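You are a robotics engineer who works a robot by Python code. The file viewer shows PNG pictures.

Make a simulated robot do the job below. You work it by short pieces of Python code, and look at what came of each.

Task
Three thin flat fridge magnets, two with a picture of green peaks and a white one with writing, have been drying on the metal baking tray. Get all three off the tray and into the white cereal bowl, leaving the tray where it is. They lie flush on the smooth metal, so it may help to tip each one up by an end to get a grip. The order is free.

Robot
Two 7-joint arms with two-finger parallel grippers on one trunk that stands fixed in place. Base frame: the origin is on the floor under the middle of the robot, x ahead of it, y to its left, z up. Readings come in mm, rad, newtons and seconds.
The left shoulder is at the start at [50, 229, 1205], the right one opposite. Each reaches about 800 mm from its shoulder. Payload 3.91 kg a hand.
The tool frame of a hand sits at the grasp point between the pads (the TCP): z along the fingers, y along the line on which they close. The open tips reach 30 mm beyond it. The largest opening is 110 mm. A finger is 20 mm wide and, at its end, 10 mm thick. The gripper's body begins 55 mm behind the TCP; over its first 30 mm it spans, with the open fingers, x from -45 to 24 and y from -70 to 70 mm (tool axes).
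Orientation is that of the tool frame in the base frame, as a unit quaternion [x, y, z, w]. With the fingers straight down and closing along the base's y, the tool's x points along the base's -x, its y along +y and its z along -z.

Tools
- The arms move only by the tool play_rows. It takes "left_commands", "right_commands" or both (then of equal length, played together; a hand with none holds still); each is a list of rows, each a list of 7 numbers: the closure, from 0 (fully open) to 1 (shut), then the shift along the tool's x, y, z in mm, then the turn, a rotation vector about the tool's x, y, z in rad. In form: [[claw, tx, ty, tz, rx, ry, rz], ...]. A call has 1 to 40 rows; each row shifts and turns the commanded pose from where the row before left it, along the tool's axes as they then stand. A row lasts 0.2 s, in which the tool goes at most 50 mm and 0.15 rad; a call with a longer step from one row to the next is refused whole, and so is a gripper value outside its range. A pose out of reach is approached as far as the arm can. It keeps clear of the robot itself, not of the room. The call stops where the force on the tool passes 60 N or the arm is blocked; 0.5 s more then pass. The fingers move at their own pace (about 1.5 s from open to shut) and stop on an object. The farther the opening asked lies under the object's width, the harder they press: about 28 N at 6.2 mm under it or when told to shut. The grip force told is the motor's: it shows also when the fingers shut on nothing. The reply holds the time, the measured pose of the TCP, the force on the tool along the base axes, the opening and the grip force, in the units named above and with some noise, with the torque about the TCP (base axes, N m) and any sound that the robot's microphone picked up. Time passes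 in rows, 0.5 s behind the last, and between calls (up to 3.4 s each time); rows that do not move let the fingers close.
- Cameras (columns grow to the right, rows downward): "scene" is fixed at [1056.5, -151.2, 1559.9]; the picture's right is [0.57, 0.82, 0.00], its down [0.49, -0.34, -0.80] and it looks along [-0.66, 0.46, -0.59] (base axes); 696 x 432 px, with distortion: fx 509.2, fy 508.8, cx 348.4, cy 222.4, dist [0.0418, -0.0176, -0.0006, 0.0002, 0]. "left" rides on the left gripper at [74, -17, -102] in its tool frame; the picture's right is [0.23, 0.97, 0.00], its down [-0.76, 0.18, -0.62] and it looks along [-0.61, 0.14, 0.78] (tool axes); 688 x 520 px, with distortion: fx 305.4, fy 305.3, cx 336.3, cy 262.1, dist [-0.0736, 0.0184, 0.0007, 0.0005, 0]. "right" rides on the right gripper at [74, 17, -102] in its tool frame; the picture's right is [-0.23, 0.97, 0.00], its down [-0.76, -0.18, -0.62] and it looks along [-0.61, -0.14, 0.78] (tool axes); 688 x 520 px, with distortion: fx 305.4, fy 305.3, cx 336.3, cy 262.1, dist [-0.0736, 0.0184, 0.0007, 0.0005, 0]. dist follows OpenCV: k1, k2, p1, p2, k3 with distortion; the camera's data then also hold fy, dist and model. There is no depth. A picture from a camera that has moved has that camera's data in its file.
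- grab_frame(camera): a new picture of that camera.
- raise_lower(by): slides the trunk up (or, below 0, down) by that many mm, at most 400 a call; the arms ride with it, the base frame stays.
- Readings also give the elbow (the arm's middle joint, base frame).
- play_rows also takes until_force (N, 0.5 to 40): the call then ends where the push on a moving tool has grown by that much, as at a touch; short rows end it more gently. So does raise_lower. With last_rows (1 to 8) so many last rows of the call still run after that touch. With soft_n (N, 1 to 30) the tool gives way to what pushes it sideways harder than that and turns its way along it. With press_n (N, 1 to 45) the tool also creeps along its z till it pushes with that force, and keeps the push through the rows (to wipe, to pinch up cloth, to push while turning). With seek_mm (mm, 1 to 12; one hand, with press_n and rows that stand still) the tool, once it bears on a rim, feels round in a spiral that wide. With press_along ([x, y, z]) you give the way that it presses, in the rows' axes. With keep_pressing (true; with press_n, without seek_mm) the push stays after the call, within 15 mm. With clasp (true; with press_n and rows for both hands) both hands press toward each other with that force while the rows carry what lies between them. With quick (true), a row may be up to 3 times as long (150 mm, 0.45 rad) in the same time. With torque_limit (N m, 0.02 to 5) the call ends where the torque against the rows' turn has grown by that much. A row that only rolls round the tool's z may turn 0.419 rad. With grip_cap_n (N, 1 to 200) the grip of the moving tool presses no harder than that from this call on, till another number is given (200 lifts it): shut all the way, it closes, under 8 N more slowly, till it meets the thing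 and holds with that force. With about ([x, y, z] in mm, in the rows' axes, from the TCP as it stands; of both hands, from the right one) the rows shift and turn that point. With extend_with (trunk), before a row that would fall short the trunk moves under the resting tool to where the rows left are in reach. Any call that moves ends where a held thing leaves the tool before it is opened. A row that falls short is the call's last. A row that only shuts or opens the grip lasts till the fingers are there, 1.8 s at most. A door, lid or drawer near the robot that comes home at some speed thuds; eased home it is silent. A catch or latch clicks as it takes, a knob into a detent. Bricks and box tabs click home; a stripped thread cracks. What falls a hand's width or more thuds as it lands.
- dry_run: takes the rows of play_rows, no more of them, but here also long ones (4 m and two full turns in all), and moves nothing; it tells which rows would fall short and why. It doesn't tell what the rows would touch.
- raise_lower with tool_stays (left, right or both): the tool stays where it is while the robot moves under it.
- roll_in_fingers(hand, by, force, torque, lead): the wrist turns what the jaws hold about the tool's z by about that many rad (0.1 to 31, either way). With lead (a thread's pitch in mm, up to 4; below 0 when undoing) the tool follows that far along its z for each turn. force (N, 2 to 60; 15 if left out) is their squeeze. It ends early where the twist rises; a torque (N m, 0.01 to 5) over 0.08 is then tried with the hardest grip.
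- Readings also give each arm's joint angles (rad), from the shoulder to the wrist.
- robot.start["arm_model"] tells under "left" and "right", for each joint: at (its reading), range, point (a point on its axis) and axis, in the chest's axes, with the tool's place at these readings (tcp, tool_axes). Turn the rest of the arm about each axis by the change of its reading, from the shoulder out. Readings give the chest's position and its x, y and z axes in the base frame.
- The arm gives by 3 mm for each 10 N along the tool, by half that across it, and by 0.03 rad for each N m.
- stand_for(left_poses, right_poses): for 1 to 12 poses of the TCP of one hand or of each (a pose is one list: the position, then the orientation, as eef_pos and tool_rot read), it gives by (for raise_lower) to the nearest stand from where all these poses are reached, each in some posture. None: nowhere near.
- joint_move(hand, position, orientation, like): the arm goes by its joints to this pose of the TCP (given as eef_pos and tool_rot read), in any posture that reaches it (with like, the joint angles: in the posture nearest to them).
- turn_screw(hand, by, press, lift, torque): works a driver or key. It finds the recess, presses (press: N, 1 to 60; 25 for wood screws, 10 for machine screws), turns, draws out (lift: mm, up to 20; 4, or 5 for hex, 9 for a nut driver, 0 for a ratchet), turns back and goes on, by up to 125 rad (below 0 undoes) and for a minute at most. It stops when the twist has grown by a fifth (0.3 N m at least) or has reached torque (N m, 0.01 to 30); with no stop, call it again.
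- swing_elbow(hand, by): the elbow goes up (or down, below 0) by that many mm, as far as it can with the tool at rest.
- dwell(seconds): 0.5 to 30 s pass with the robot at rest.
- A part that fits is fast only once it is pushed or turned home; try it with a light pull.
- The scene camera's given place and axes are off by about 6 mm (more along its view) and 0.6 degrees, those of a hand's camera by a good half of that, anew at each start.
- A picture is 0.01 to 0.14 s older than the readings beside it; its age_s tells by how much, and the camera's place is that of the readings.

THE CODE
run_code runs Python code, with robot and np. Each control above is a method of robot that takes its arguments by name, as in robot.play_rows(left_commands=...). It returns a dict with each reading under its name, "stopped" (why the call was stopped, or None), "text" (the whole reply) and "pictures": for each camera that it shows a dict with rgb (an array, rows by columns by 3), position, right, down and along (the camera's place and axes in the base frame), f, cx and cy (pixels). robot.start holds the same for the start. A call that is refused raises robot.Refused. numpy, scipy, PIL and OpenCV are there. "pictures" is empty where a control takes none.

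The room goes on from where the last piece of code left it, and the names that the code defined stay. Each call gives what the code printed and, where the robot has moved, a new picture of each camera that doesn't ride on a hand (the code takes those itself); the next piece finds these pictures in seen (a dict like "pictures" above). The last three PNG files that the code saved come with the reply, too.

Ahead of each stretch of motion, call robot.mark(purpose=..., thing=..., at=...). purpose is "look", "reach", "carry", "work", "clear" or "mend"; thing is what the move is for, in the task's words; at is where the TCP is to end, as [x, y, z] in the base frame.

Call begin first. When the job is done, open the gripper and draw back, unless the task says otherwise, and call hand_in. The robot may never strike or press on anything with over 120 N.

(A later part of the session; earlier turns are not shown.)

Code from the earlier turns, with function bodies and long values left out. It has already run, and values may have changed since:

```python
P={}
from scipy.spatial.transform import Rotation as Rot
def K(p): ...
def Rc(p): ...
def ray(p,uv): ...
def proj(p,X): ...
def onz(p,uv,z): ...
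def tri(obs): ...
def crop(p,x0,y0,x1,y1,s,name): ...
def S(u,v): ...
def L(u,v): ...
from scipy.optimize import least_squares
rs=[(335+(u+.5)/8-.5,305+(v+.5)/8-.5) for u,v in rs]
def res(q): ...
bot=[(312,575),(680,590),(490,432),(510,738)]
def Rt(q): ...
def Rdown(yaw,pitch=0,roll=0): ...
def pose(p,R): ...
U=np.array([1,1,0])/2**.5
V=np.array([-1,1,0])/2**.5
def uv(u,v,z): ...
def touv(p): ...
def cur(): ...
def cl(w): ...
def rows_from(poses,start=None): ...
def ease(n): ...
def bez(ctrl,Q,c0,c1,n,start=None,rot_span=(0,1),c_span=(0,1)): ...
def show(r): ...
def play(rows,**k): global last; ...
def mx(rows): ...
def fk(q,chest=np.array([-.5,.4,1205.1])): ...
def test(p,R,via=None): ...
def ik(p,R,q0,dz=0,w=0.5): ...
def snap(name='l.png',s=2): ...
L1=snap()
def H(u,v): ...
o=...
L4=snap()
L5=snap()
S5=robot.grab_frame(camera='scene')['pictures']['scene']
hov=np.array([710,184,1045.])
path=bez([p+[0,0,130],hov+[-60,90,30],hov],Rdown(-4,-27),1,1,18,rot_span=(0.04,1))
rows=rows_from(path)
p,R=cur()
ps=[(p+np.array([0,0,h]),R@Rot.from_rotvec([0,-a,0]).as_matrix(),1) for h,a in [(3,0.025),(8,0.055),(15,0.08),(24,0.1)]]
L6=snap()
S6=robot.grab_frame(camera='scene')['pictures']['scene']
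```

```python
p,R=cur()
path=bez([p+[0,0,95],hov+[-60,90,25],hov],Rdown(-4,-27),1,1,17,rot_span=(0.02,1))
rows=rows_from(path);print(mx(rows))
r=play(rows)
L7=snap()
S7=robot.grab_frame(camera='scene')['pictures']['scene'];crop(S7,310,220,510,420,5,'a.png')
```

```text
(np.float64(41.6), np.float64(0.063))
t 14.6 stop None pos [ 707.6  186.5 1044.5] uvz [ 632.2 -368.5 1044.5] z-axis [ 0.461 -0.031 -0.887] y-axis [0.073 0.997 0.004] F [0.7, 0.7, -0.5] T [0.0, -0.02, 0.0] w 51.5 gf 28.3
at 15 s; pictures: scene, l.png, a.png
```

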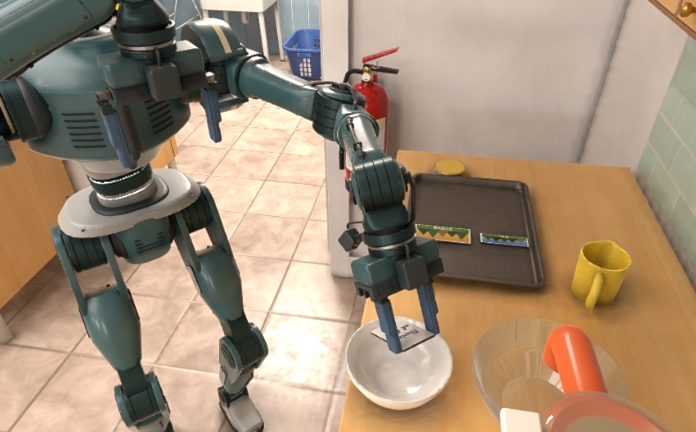

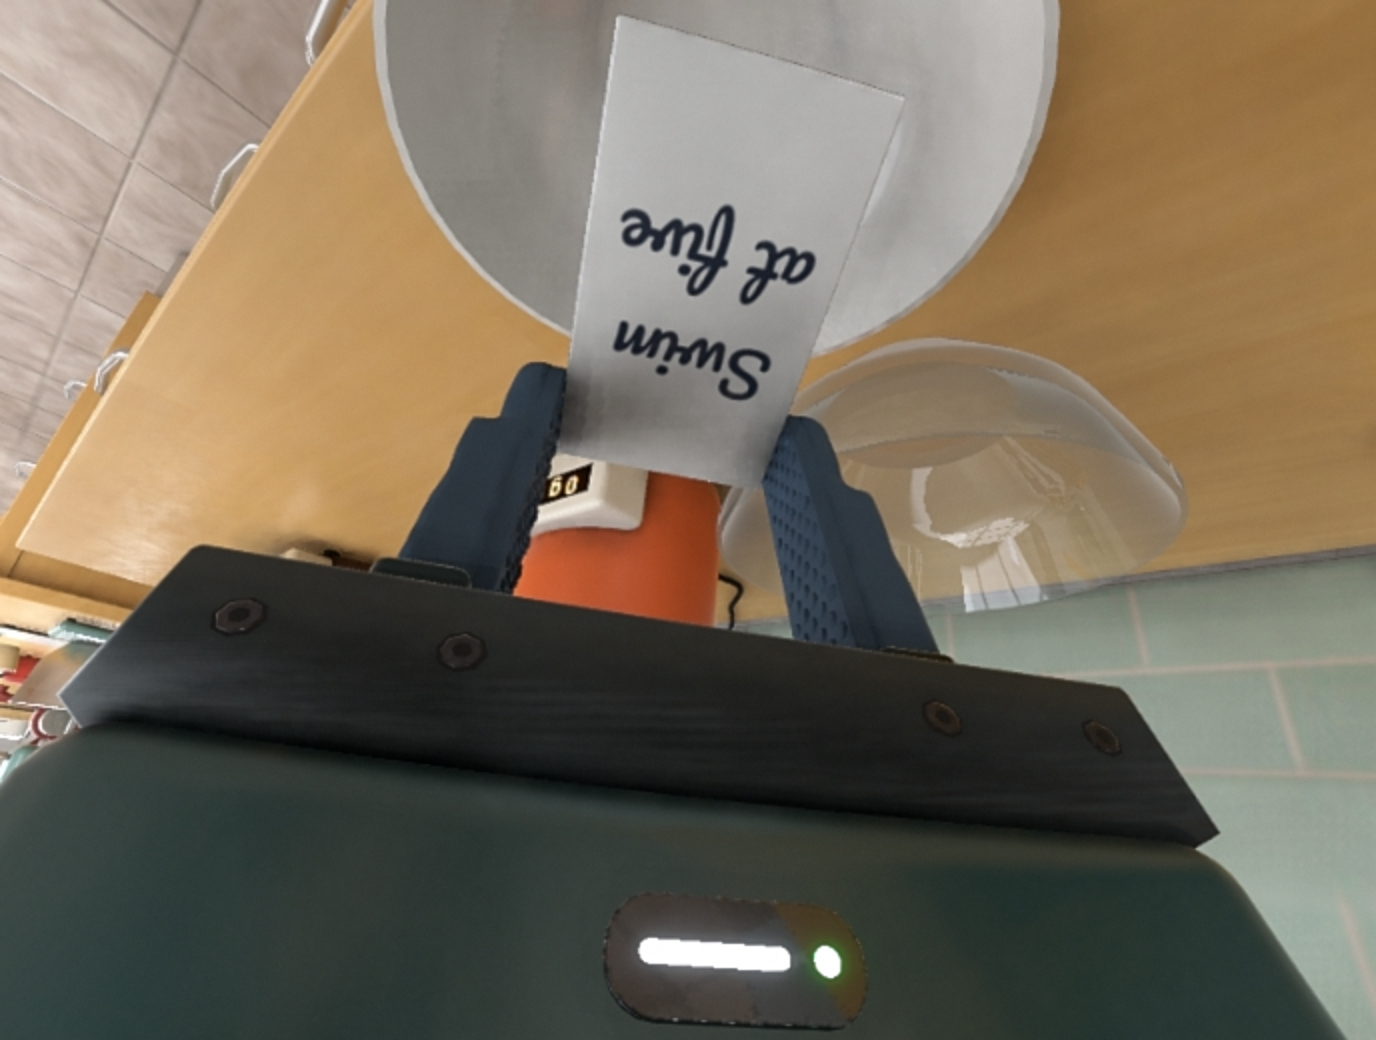

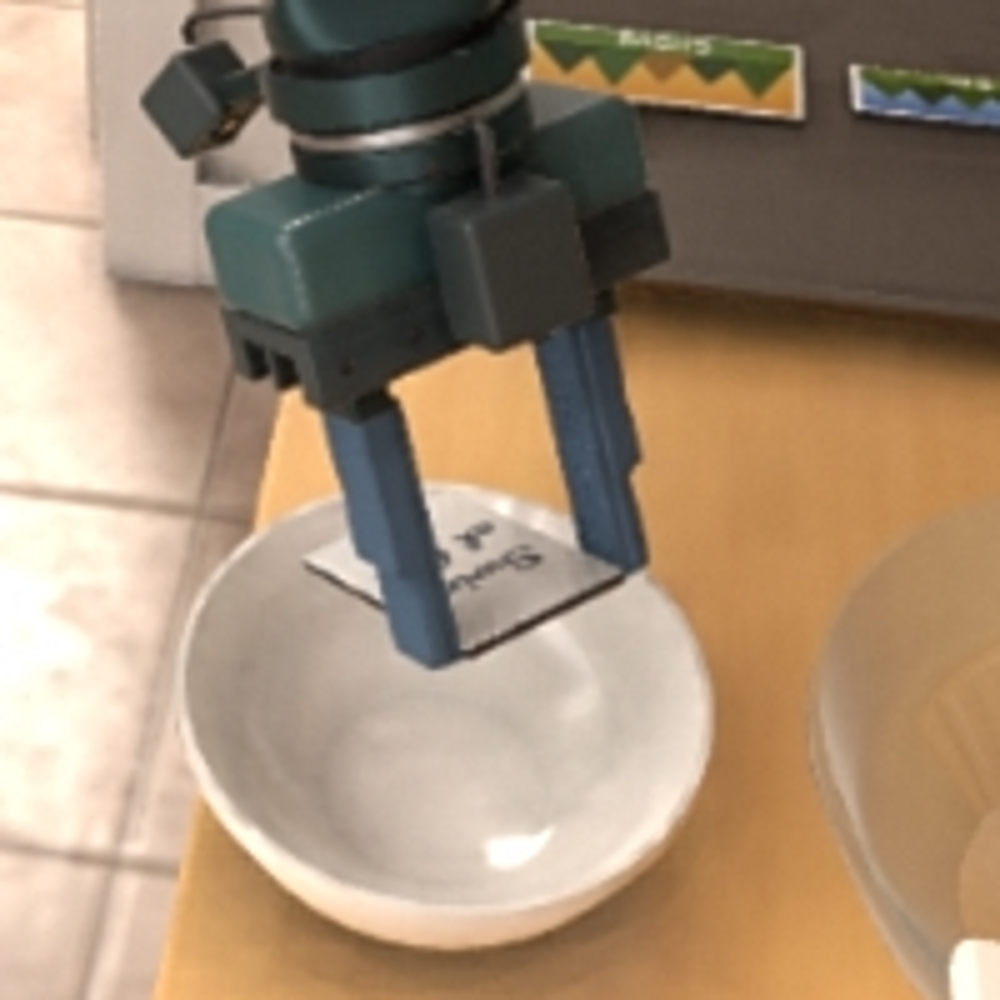

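```python
p,R=cur()
def S7p(u,v): return np.array((310+(u+.5)/5-.5,220+(v+.5)/5-.5))
tips=[((-10,-26,30),S7p(460,655)),((-10,26,30),S7p(622,575)),((77,-27,28),S7p(303,557))]
d=[]
for X,px in tips:
    e=px-proj(S7,p+R@np.array(X))[0];d.append(e);print(e)
d=np.mean(d,axis=0)
rl=[H(*a) for a in [(374,10),(382,100),(408,180),(450,245),(510,302),(565,335),(820,357),(880,333),(940,293),(990,238),(1030,165),(1053,80),(1059,10)]]
def res(q):
    return [np.linalg.norm(onz(P['scene'],np.array(a)-d,q[2])[:2]-q[:2])-q[3] for a in rs]+[np.linalg.norm(onz(L7,a,q[2])[:2]-q[:2])-q[3] for a in rl]
s=least_squares(res,[700,180,960,75]);print(s.x,np.round(s.fun,1))
for z in (955,960,965,970):
    s2=least_squares(lambda q:[np.linalg.norm(onz(L7,a,z)[:2]-q[:2])-q[2] for a in rl],[700,180,75]);
    s3=least_squares(lambda q:[np.linalg.norm(onz(P['scene'],np.array(a)-d,z)[:2]-q[:2])-q[2] for a in rs],[700,180,75]);print(z,s2.x.round(1),s3.x.round(1))
for z in (905,910,915):print(z,np.mean([onz(P['scene'],np.array((335+u/8,305+v/8))-d,z) for u,v in bot],axis=0).round(1))
```

```text
[2.16789961 2.99730364]
[3.42573398 2.33554823]
[3.29673192 2.14603476]
[694.36571538 182.73511905 960.46477801  78.45369086] [-1.  -0.8 -0.6 -0.1  0.7  0.6  0.6 -0.5  0.6  0.1 -0.   0.5 -0.2 -0.6
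  0.3  0.   0.4  0.4  0.8  0.6  0.1 -0.7 -0.9 -0.4  0.1 -0.1 -0.3 -0.1
  0.4]
955 [697.5 182.6  81.6] [691.2 186.2  79.2]
960 [694.1 182.4  78.9] [694.3 183.4  78.5]
965 [690.6 182.2  76.1] [697.3 180.6  77.9]
970 [687.2 182.   73.4] [700.3 177.8  77.2]
905 [693.3 186.3 905. ]
910 [696.1 183.7 910. ]
915 [698.9 181.2 915. ]
at 15 s; pictures: none, as the robot has not moved
```

```python
BC=np.array([694.4,182.7,909.])
tg=np.array([721,180.8,979.])
path=bez([tg+[-3,0,30],tg],Rdown(-4,-26.5),1,1,6)
rows=rows_from(path)
t=robot.dry_run(left_commands=rows+rows_from([(tg-[0,0,11],Rdown(-4,-26.5),1)],start=path[-1][:2]))['text'];print(t)
if t.startswith('every'):
    r=play(rows)
    p,R=cur()
    r=play(rows_from([(p-[0,0,1.5*k],R,1) for k in range(1,9)]),until_force=1.8)
    L8=snap()
    S8=robot.grab_frame(camera='scene')['pictures']['scene'];crop(S8,310,230,510,430,5,'a.png')
```

```text
every row is in reach
t 16.3 stop None pos [719.8 180.  982.9] uvz [ 636.3 -381.7  982.9] z-axis [ 0.445 -0.032 -0.895] y-axis [ 0.066  0.998 -0.003] F [0.1, 0.5, -0.1] T [0.0, 0.02, 0.03] w 51.5 gf 28.1
t 18.3 stop stopped in row 7 (left hand): the force on the tool changed by as much as was asked; the commanded pose now lies on the row's line, as far along as the tool got pos [720.7 180.5 974.3] uvz [ 637.2 -382.   974.3] z-axis [ 0.445 -0.032 -0.895] y-axis [ 0.066  0.998 -0.003] F [0.6, 0.9, 0.1] T [0.03, -0.02, -0.01] w 51.5 gf 28.6
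at 18 s; pictures: scene, l.png, a.png
```

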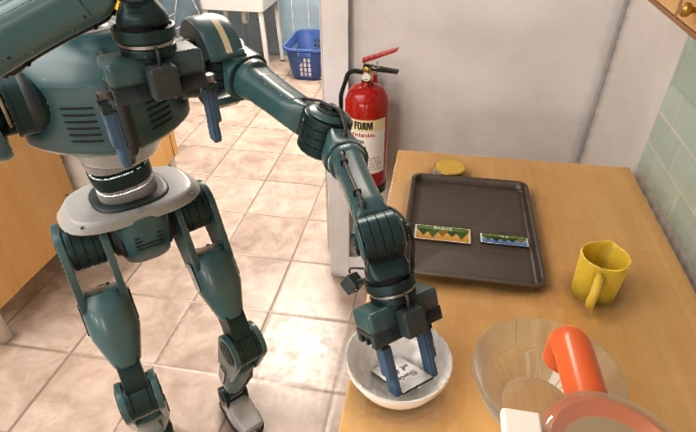

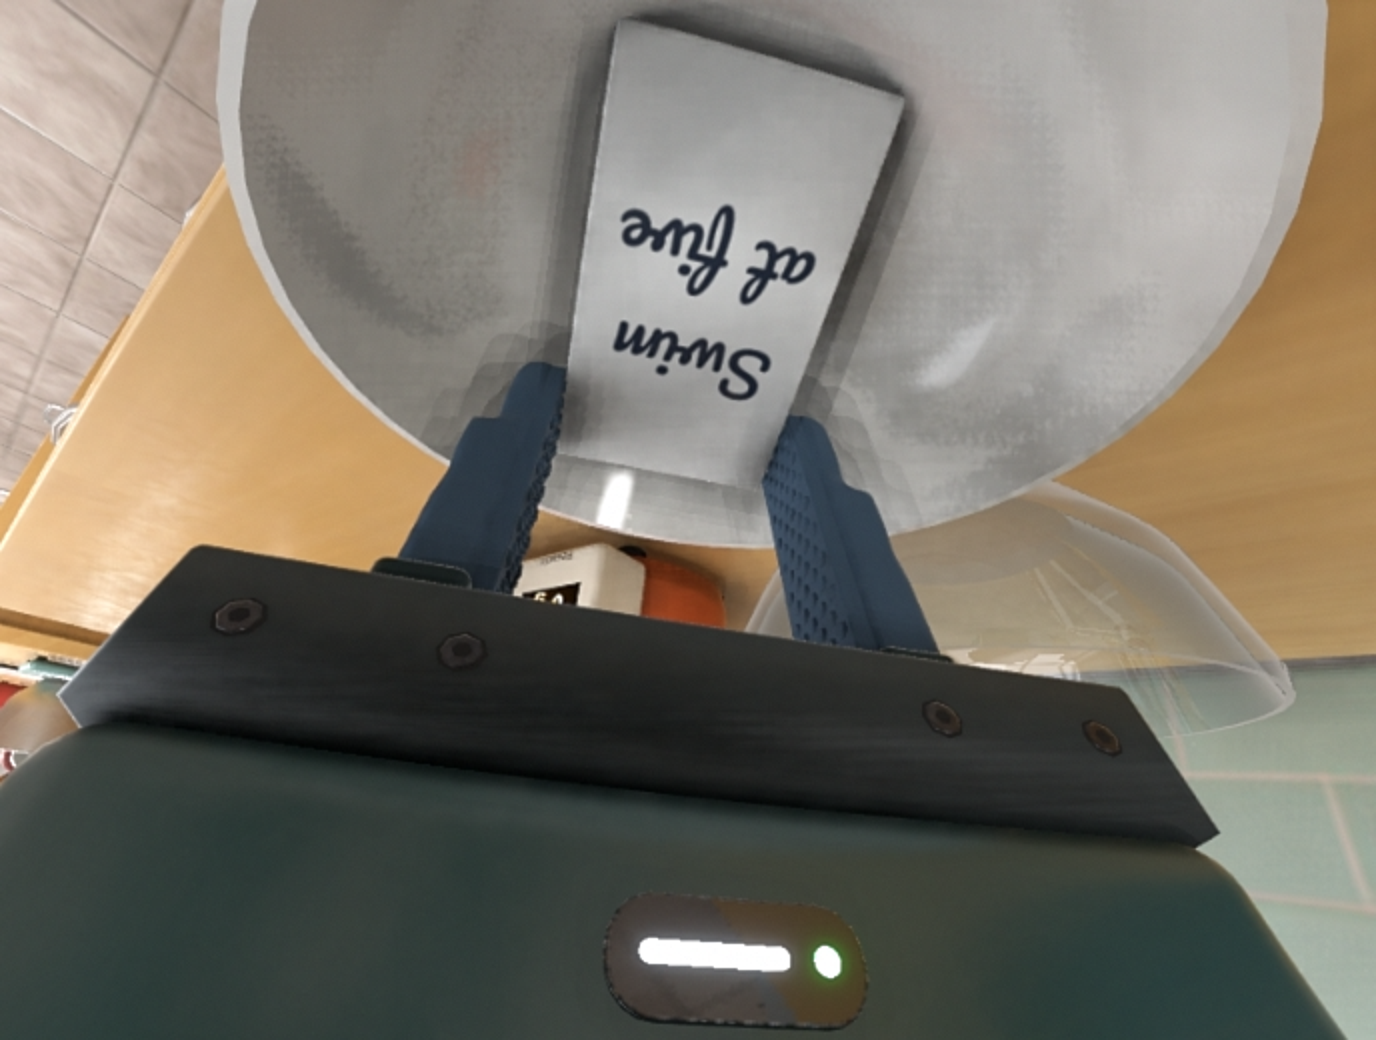

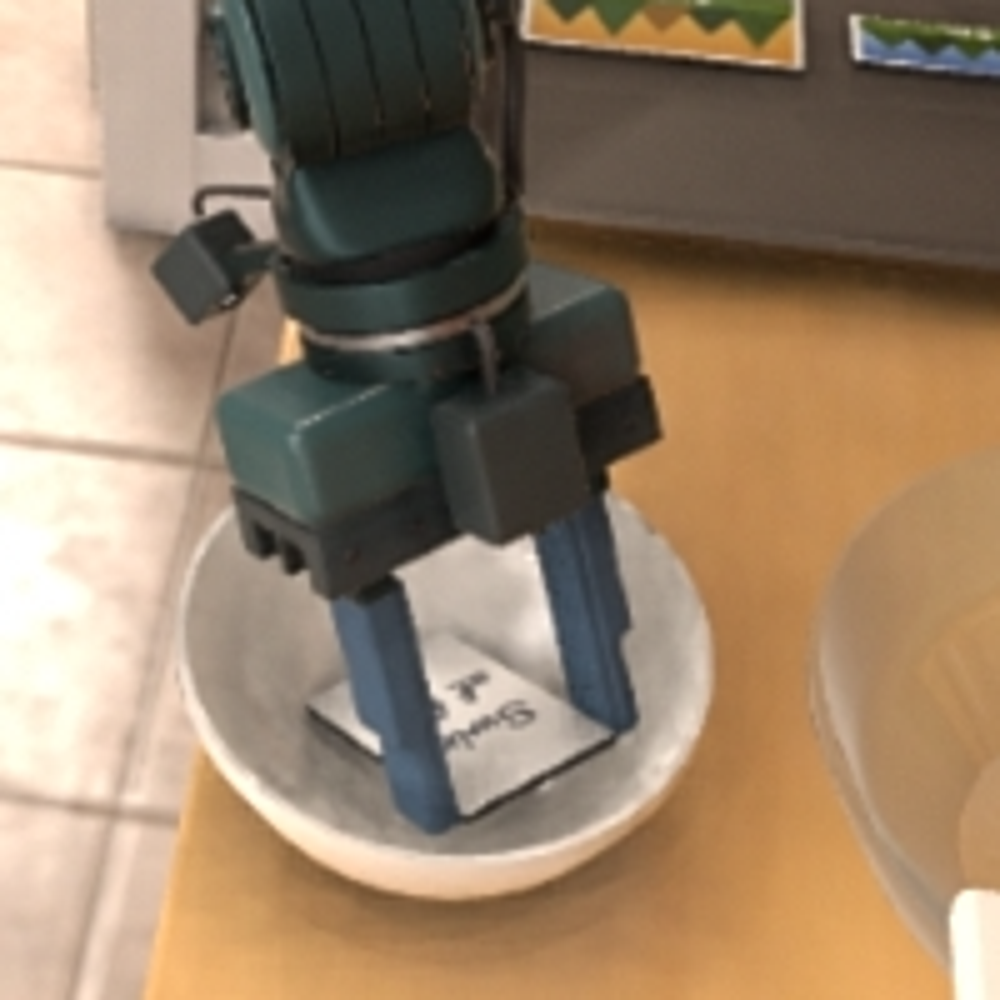

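```python
ZM=906.3
for nm,Lp,pts in [('L1',L1,o),('L5',L5,{'A2':H(258,425),'A1':H(296,538),'A3':H(657,498),'A4':H(629,592),'B2':H(717,531),'B1':H(692,587),'B3':H(978,578)}),('L6',L6,{'A2':H(298,349),'A1':H(331,457),'A4':H(642,513),'B1':H(699,508),'B3':H(970,506),'B4':H(927,550)})]:
    print(nm,{k:touv(onz(Lp,a,ZM))[:2].round(1).tolist() for k,a in pts.items()})
RB=Rdown(45,-5)
tipB=uv(771,21,903.5+0.9)
gB=tipB-RB@np.array([0,0,30]);print(gB,touv(gB))
p,R=cur()
pre=gB+[0,0,6]
pathB=bez([p+[-25,0,130],pre+[10,-60,170],pre+[0,0,60],pre],RB,cl(62),cl(46),20,rot_span=(0.1,0.85),c_span=(0.3,0.6))
rowsB=rows_from(pathB);print(mx(rowsB))
for q,Q,c in pathB: print((q+Q@np.array([0,0,30])).round(),np.linalg.norm(q-190*Q[:,2]-[50.4,229.1,1203]).round())
hinge=gB+RB@np.array([0,0,30])+85*U
ex=[(gB,RB,1)]
for a in (4,6,8,10):
    Q=Rot.from_rotvec(V*np.radians(a)).as_matrix();ex.append((hinge+Q@(gB-hinge),Q@RB,1));print(a,touv(ex[-1][0]).round(),np.linalg.norm(ex[-1][0]-190*ex[-1][1][:,2]-[50.4,229.1,1203]).round())
print(robot.dry_run(left_commands=rowsB+rows_from(ex,start=pathB[-1][:2]))['text'])
```

```text
L1 {'W1': [703.7, 67.8], 'W2': [703.7, 156.2], 'W3': [755.7, 156.7], 'W4': [756.9, 68.1], 'A2': [616.9, 45.1], 'A3': [732.9, 46.7], 'A4': [733.2, -3.6], 'B1': [753.7, 6.2], 'B2': [754.2, 36.1], 'B4': [848.5, 7.0]}
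L5 {'A2': [617.4, 44.4], 'A1': [617.0, -7.0], 'A3': [733.7, 45.1], 'A4': [734.1, -5.2], 'B2': [755.3, 35.5], 'B1': [755.2, 4.1], 'B3': [849.3, 36.1]}
L6 {'A2': [617.1, 42.5], 'A1': [616.5, -8.2], 'A4': [734.3, -6.7], 'B1': [754.6, 3.0], 'B3': [849.5, 34.5], 'B4': [850.0, 4.5]}
[528.48123339 558.1797182  934.28584094] [768.38532772  21.         934.28584094]
(np.float64(37.3), np.float64(0.088))
[732. 180. 956.] 587.0
[728. 183. 969.] 582.0
[722. 191. 984.] 575.0
[ 712.  204. 1000.] 566.0
[ 699.  224. 1014.] 557.0
[ 684.  248. 1025.] 549.0
[ 668.  276. 1033.] 541.0
[ 651.  307. 1039.] 535.0
[ 633.  340. 1041.] 530.0
[ 616.  373. 1040.] 528.0
[ 598.  407. 1035.] 528.0
[ 582.  439. 1028.] 532.0
[ 568.  470. 1017.] 537.0
[ 555.  497. 1003.] 544.0
[544. 520. 987.] 552.0
[537. 538. 968.] 558.0
[533. 550. 950.] 562.0
[531. 557. 933.] 565.0
[530. 560. 919.] 568.0
[530. 560. 910.] 569.0
4 [771.  21. 940.] 584.0
6 [772.  21. 943.] 591.0
8 [773.  21. 946.] 599.0
10 [775.  21. 949.] 607.0
every row is in reach
at 18 s; pictures: scene
```

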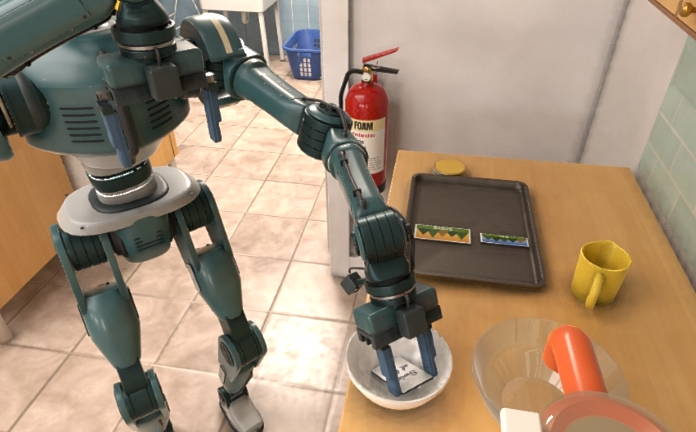

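```python
RB=Rdown(45.6,-4)
tipB=uv(768,20,903.5+0.7)
gB=tipB-RB@np.array([0,0,30])
p,R=cur()
pre=gB+[0,0,7]
robot.mark(purpose="clear",thing="white magnet with writing",at=[700.,224.,1040.])
r=play([[cl(63),0,0,0,0,0,0]])
robot.mark(purpose="reach",thing="small magnet with green peaks",at=[float(x) for x in gB])
pathB=bez([p+[-25,0,130],pre+[10,-60,170],pre+[0,0,60],pre],RB,cl(63),cl(46),19,rot_span=(0.1,0.85),c_span=(0.3,0.6),start=(p,R))
r=play(rows_from(pathB,start=(p,R)))
L9=snap()
S9=robot.grab_frame(camera='scene')['pictures']['scene'];crop(S9,330,180,570,420,4,'a.png')
```

```text
t 18.8 stop None pos [720.6 180.4 974.2] uvz [ 637.1 -382.   974.2] z-axis [ 0.445 -0.032 -0.895] y-axis [ 0.066  0.998 -0.003] F [0.6, 0.7, 0.3] T [-0.02, 0.02, 0.0] w 63.3 gf 0.0
t 23.1 stop None pos [527.8 554.9 940.7] uvz [765.6  19.2 940.7] z-axis [ 0.045  0.047 -0.998] y-axis [-0.714  0.7    0.001] F [-0.1, 0.1, 0.0] T [-0.02, 0.01, 0.0] w 46.0 gf 0.0
at 23 s; pictures: scene, l.png, a.png
```

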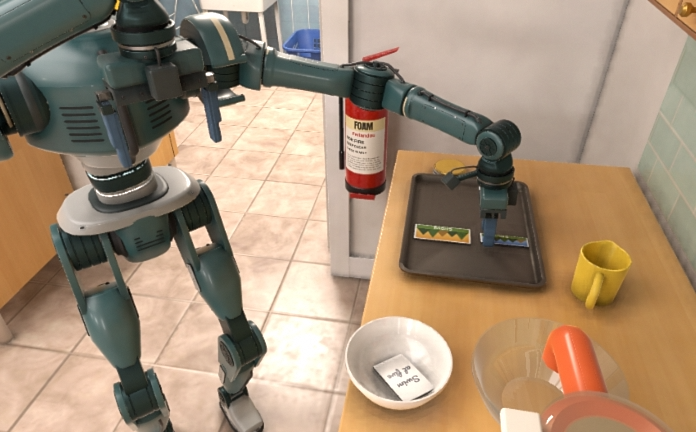

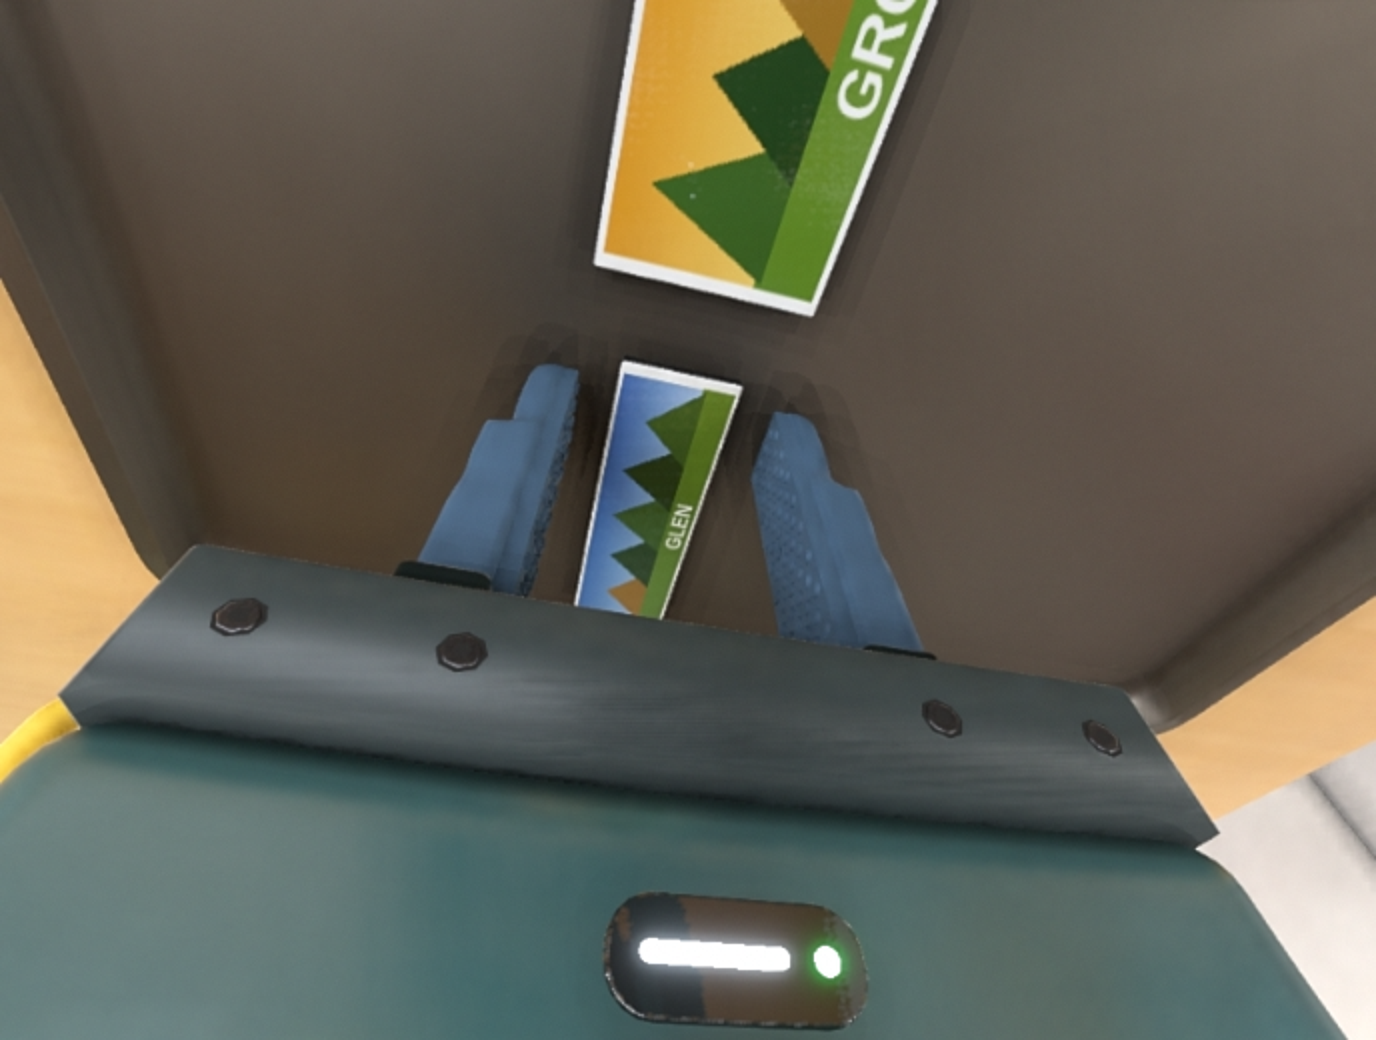

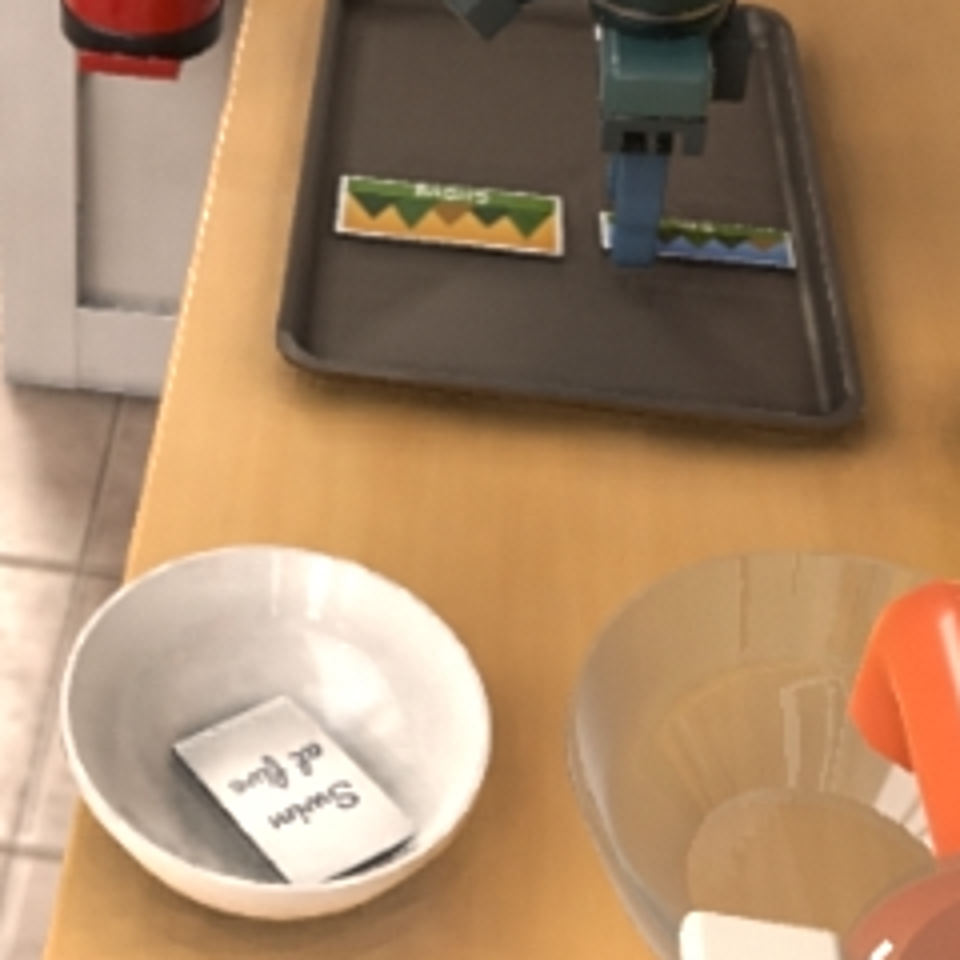

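```python
p,R=cur()
for k,a in {'B1':H(622,361),'B2':H(742,384),'Bl':H(574,606),'Br':H(663,619),'A4':H(593,264),'A3':H(814,317),'Al':H(634,2),'Ar':H(937,2)}.items(): print(k,touv(onz(L9,a,ZM)).round(1))
def onplane(Lp,a,P0,n):
    d=ray(Lp,a);return Lp['position']+d*((P0-Lp['position'])@n)/(d@n)
for a in [H(579,370),H(776,412),H(751,478)]: print(touv(onplane(L9,a,p+30*R[:,2],R[:,2])).round(1))
print(touv(p+30*R[:,2]))
# the same on the white magnet when it was gripped
for a in [H(566,368),H(790,415)]: print('W tips',touv(onz(L4,a,903.9)).round(1))
for a in [H(556,453),H(759,490),H(618,15),H(906,97)]: print('W',touv(onz(L4,a,ZM)).round(1))
```

```text
B1 [755.6   5.6 906.3]
B2 [754.6  35.  906.3]
Bl [847.6   6.1 906.3]
Br [846.7  36.6 906.3]
A4 [734.6  -4.6 906.3]
A3 [734.3  45.6 906.3]
Al [688.7  -4.9 906.3]
Ar [676.1  44.8 906.3]
[758.2  -3.8 910.1]
[757.8  44.5 910.2]
[777.8  44.6 911.5]
[767.54565453  19.20437984 910.76419913]
W tips [703.1  88.2 903.9]
W tips [758.2  88.6 903.9]
W [703.7  65.9 906.3]
W [757.1  66.9 906.3]
W [703.1 155.9 906.3]
W [755.9 156.5 906.3]
at 23 s; pictures: none, as the robot has not moved
```

```python
p,R=cur()
r=play(rows_from([(p-[0,0,h],R,cl(46)) for h in (2,4,5,6,7,8,9,10,11,12)]),until_force=2.5)
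if r['stopped'] and r['left_eef_pos'][2]<936:
    dn=R.T@np.array([0,0,-0.5])
    r=play([[cl(33),*map(float,dn),0,0,0],[1,0,0,0,0,0,0],[1,0,0,0,0,0,0],[1,0,0,0,0,0,0]])
L10=snap()
```

```text
t 25.0 stop stopped in row 7 (left hand): the force on the tool changed by as much as was asked; the commanded pose now lies on the row's line, as far along as the tool got pos [525.7 553.7 934. ] uvz [763.3  19.8 934. ] z-axis [ 0.045  0.047 -0.998] y-axis [-0.714  0.7    0.001] F [1.0, -1.2, 0.1] T [0.0, 0.03, 0.02] w 46.0 gf 0.1
t 26.4 stop None pos [527.6 556.1 935. ] uvz [766.3  20.2 935. ] z-axis [ 0.045  0.047 -0.998] y-axis [-0.714  0.7    0.001] F [-0.1, -0.5, 1.6] T [0.03, -0.01, 0.04] w 28.1 gf 27.9
at 26 s; pictures: scene, l.png
```

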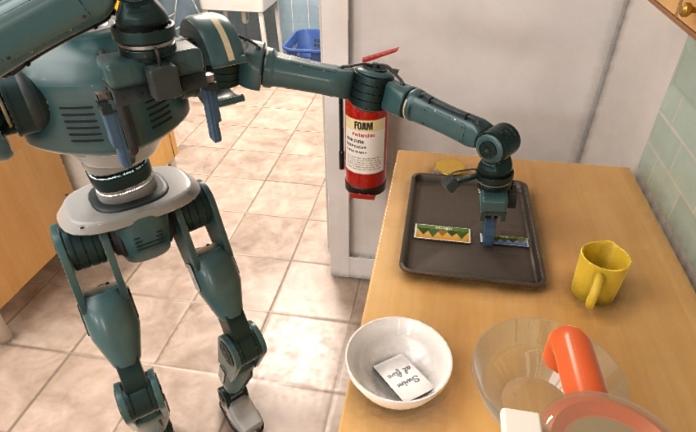

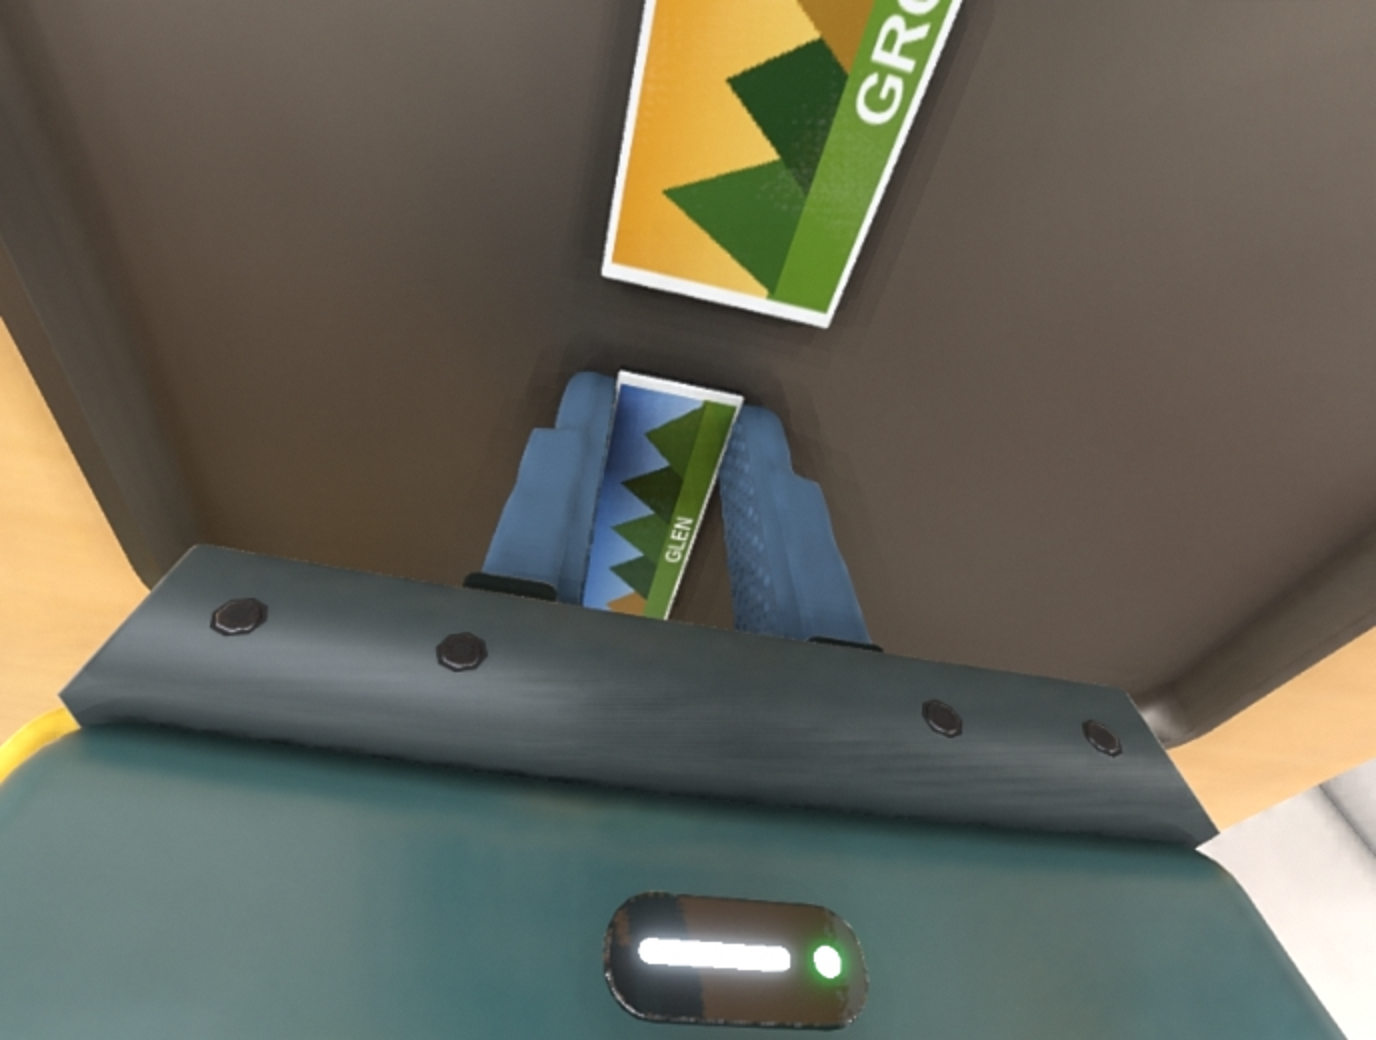

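```python
p,R=cur()
tip=p+30*R[:,2];hinge=tip+82*U;hinge[2]=903.8
ps=[]
for a in (0.7,1.8,3.4,5.4,7.0,8.0):
    Q=Rot.from_rotvec(R[:,1]*np.radians(a)).as_matrix();ps.append((hinge+Q@(p-hinge),Q@R,1))
q,Q,_=ps[-1]
for h,b in [(2,0),(6,1.5),(13,5),(22,11)]: ps.append((q+[0,0,h]-b*U,Q,1))
for a,B,c in ps: print(touv(a+30*B[:,2]).round(1),np.linalg.norm(a-190*B[:,2]-[50.4,229.1,1203]).round())
rows=rows_from(ps)
t=robot.dry_run(left_commands=rows)['text'];print(t)
if t.startswith('every'):
    robot.mark(purpose="work",thing="small magnet with green peaks: tip it up by its end",at=[float(x) for x in ps[-1][0]])
    r=play(rows)
    L11=snap()
    S11=robot.grab_frame(camera='scene')['pictures']['scene'];crop(S11,390,140,560,300,5,'a.png')
```

```text
[768.3  20.2 906.1] 574.0
[768.3  20.2 907.6] 578.0
[768.5  20.2 909.9] 584.0
[768.7  20.2 912.8] 591.0
[769.   20.2 915. ] 597.0
[769.2  20.2 916.5] 601.0
[769.2  20.2 918.5] 601.0
[767.7  20.2 922.5] 599.0
[764.2  20.2 929.5] 595.0
[758.2  20.2 938.5] 588.0
every row is in reach
t 28.8 stop None pos [523.6 552.3 968.7] uvz [760.8  20.3 968.7] z-axis [-0.055 -0.049 -0.997] y-axis [-0.712  0.702  0.005] F [-0.2, 0.6, -0.4] T [-0.02, 0.03, -0.02] w 28.1 gf 28.3
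at 29 s; pictures: scene, l.png, a.png
```

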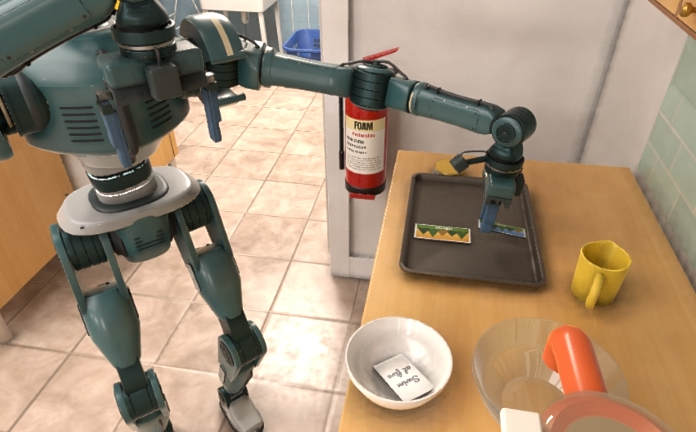

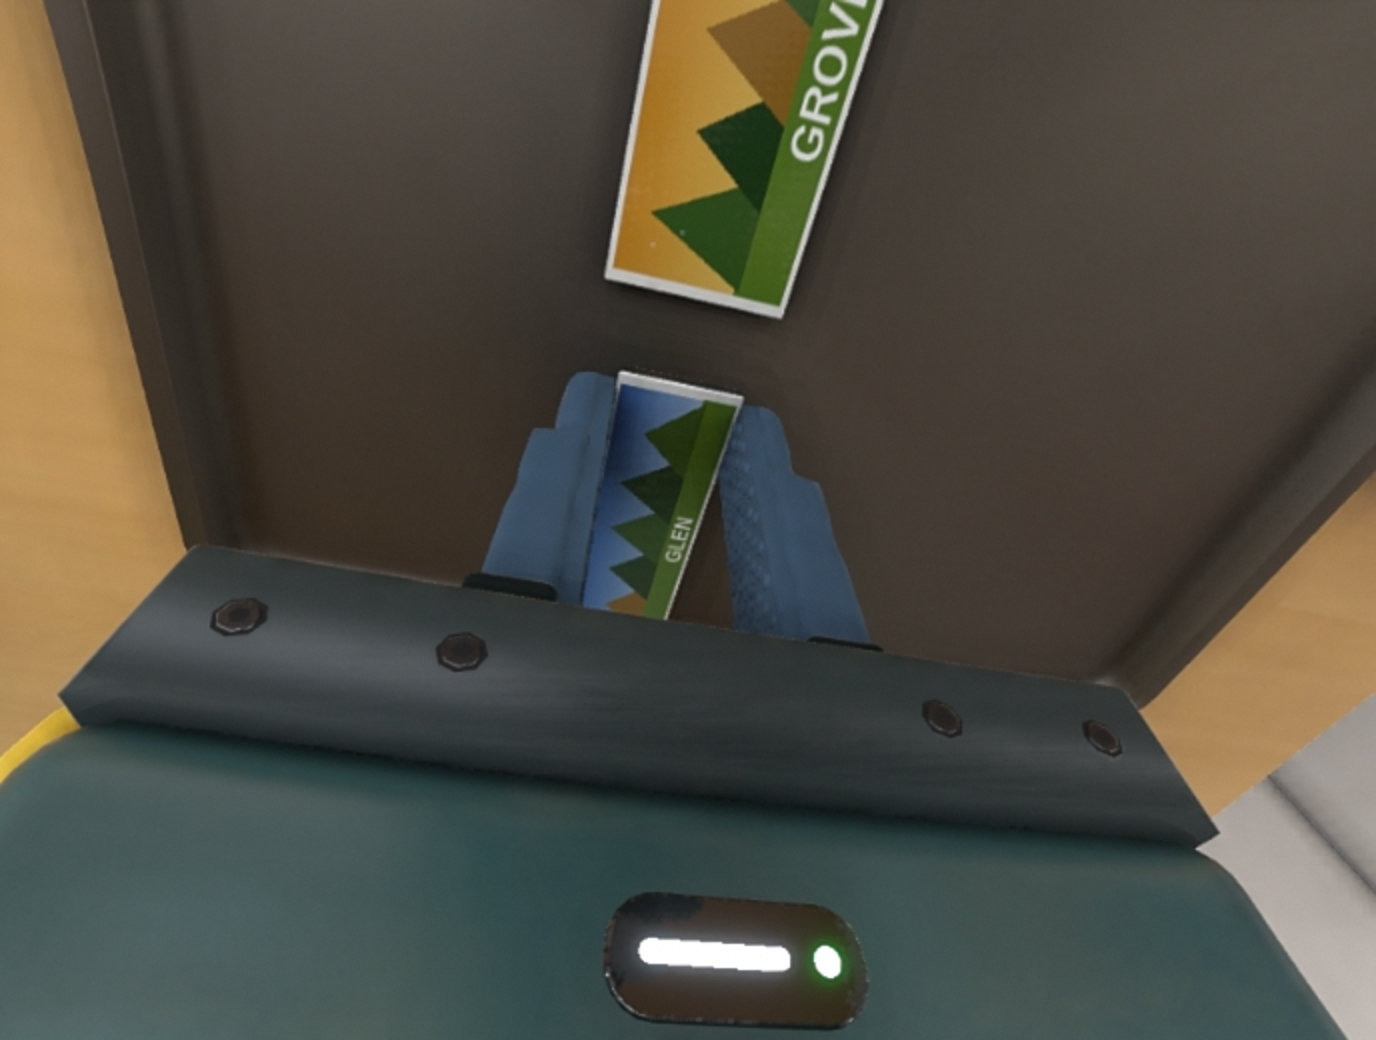

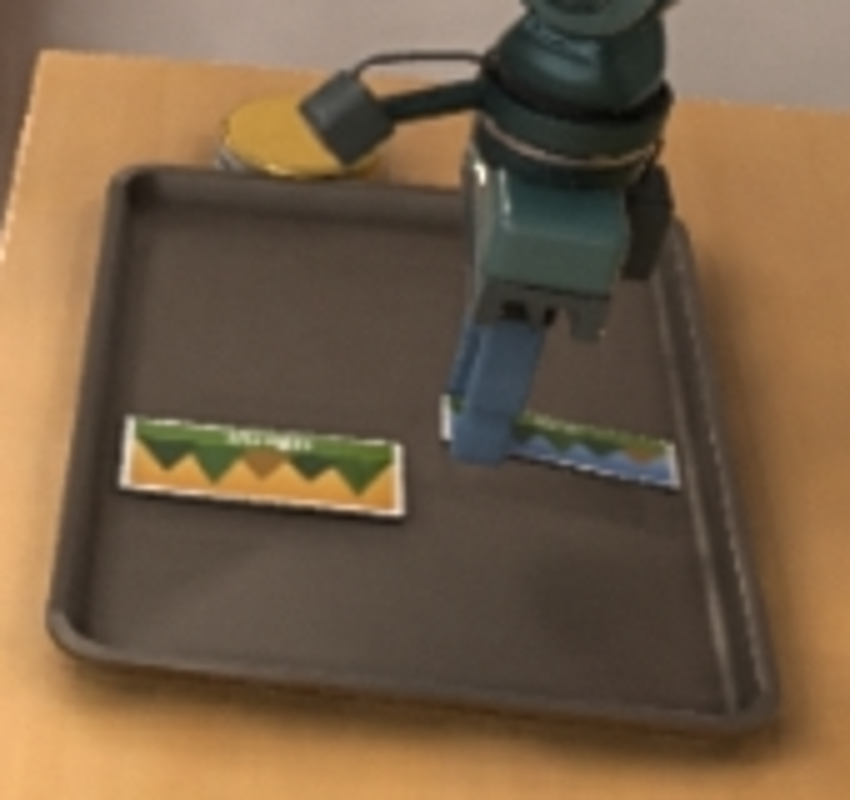

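```python
def S9p(u,v): return np.array((330+(u+.5)/4-.5,180+(v+.5)/4-.5))-d
a1,a2,a3=S9p(173,745),S9p(283,695),S9p(415,825)
for z in (914,917,920): print(z,onz(S9,a1,z).round(1),onz(S9,a2,z).round(1))
X2=onz(S9,a2,917)
for z in (920,925,930,935,940): X=onz(S9,a3,z);print(z,X.round(1),np.linalg.norm(X-X2).round(1),np.linalg.norm(X[:2]-BC[:2]).round(1))
```

```text
914 [660.  164.3 914. ] [665.5 214.7 914. ]
917 [661.9 162.9 917. ] [667.3 213.  917. ]
920 [663.7 161.4 920. ] [669.1 211.3 920. ]
920 [743.2 213.3 920. ] 76.0 57.6
925 [745.7 210.5 925. ] 78.8 58.3
930 [748.1 207.6 930. ] 82.0 59.2
935 [750.6 204.8 935. ] 85.6 60.3
940 [753.  201.9 940. ] 89.4 61.7
at 29 s; pictures: none, as the robot has not moved
```

```python
p,R=cur()
RP=Rdown(-6,-17.5)
tipP=np.array([668,186,932.])
tg=tipP-30*RP[:,2]
path=bez([p+[-15,-15,100],tg+[-10,50,190],tg+[0,0,90],tg],RP,1,1,21,rot_span=(0.02,0.8))
rows=rows_from(path);print(mx(rows))
for q,Q,c in path: print((q+30*Q[:,2]).round(),(q+Q@np.array([-82,0,36])).round(),np.linalg.norm(q-190*Q[:,2]-[50.4,229.1,1203]).round())
t=robot.dry_run(left_commands=rows)['text'];print(t)
```

```text
(np.float64(34.1), np.float64(0.085))
[521. 549. 947.] [578. 607. 935.] 586.0
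[521. 544. 958.] [580. 601. 946.] 581.0
[523. 535. 971.] [584. 590. 961.] 574.0
[528. 522. 985.] [591. 574. 977.] 566.0
[534. 504. 999.] [601. 553. 992.] 558.0
[ 543.  483. 1012.] [ 612.  527. 1008.] 551.0
[ 553.  458. 1024.] [ 625.  498. 1022.] 544.0
[ 565.  431. 1035.] [ 640.  465. 1035.] 538.0
[ 578.  402. 1043.] [ 655.  430. 1046.] 534.0
[ 591.  371. 1049.] [ 670.  394. 1055.] 531.0
[ 605.  339. 1052.] [ 685.  356. 1061.] 531.0
[ 619.  308. 1052.] [ 700.  318. 1063.] 532.0
[ 632.  278. 1048.] [ 713.  282. 1062.] 534.0
[ 644.  250. 1039.] [ 724.  248. 1055.] 537.0
[ 654.  226. 1025.] [ 734.  218. 1044.] 540.0
[ 661.  208. 1007.] [ 740.  199. 1026.] 545.0
[665. 196. 987.] [ 744.  188. 1006.] 549.0
[667. 190. 968.] [747. 181. 987.] 552.0
[668. 187. 952.] [747. 179. 971.] 554.0
[668. 186. 940.] [748. 178. 959.] 555.0
[668. 186. 932.] [748. 178. 951.] 556.0
every row is in reach
at 29 s; pictures: scene
```

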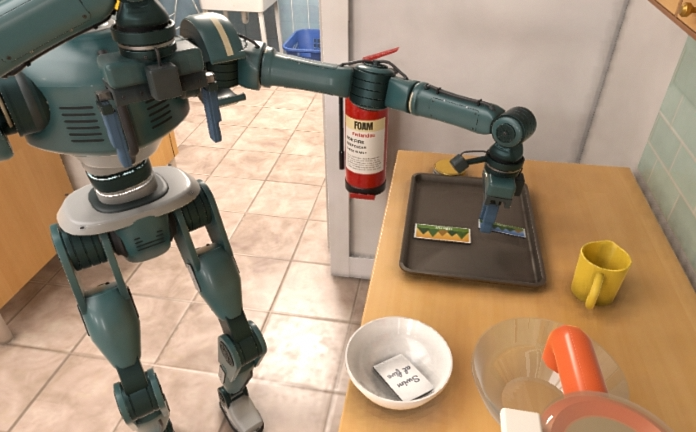

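```python
robot.mark(purpose="carry",thing="small magnet with green peaks, into the white cereal bowl",at=[float(x) for x in tg-[0,0,10]])
r=play(rows)
if not r['stopped']:
    p,R=cur()
    r=play(rows_from([(p-[0,0,1.5*k],R,1) for k in range(1,11)]),until_force=1.8)
L12=snap()
S12=robot.grab_frame(camera='scene')['pictures']['scene'];crop(S12,310,230,510,430,5,'a.png')
```

```text
t 33.4 stop None pos [660.  184.7 960.7] uvz [ 597.3 -336.1  960.7] z-axis [ 0.301 -0.032 -0.953] y-axis [0.105 0.994 0.   ] F [0.0, -0.1, 0.3] T [0.01, 0.0, -0.02] w 28.1 gf 28.0
t 35.9 stop stopped in row 10 (left hand): the force on the tool changed by as much as was asked; the commanded pose now lies on the row's line, as far along as the tool got pos [659.  185.7 947.8] uvz [ 597.3 -334.7  947.8] z-axis [ 0.297 -0.031 -0.954] y-axis [ 0.103  0.995 -0.   ] F [0.5, -0.6, 0.1] T [-0.01, 0.01, -0.01] w 28.1 gf 28.2
at 36 s; pictures: scene, l.png, a.png
```

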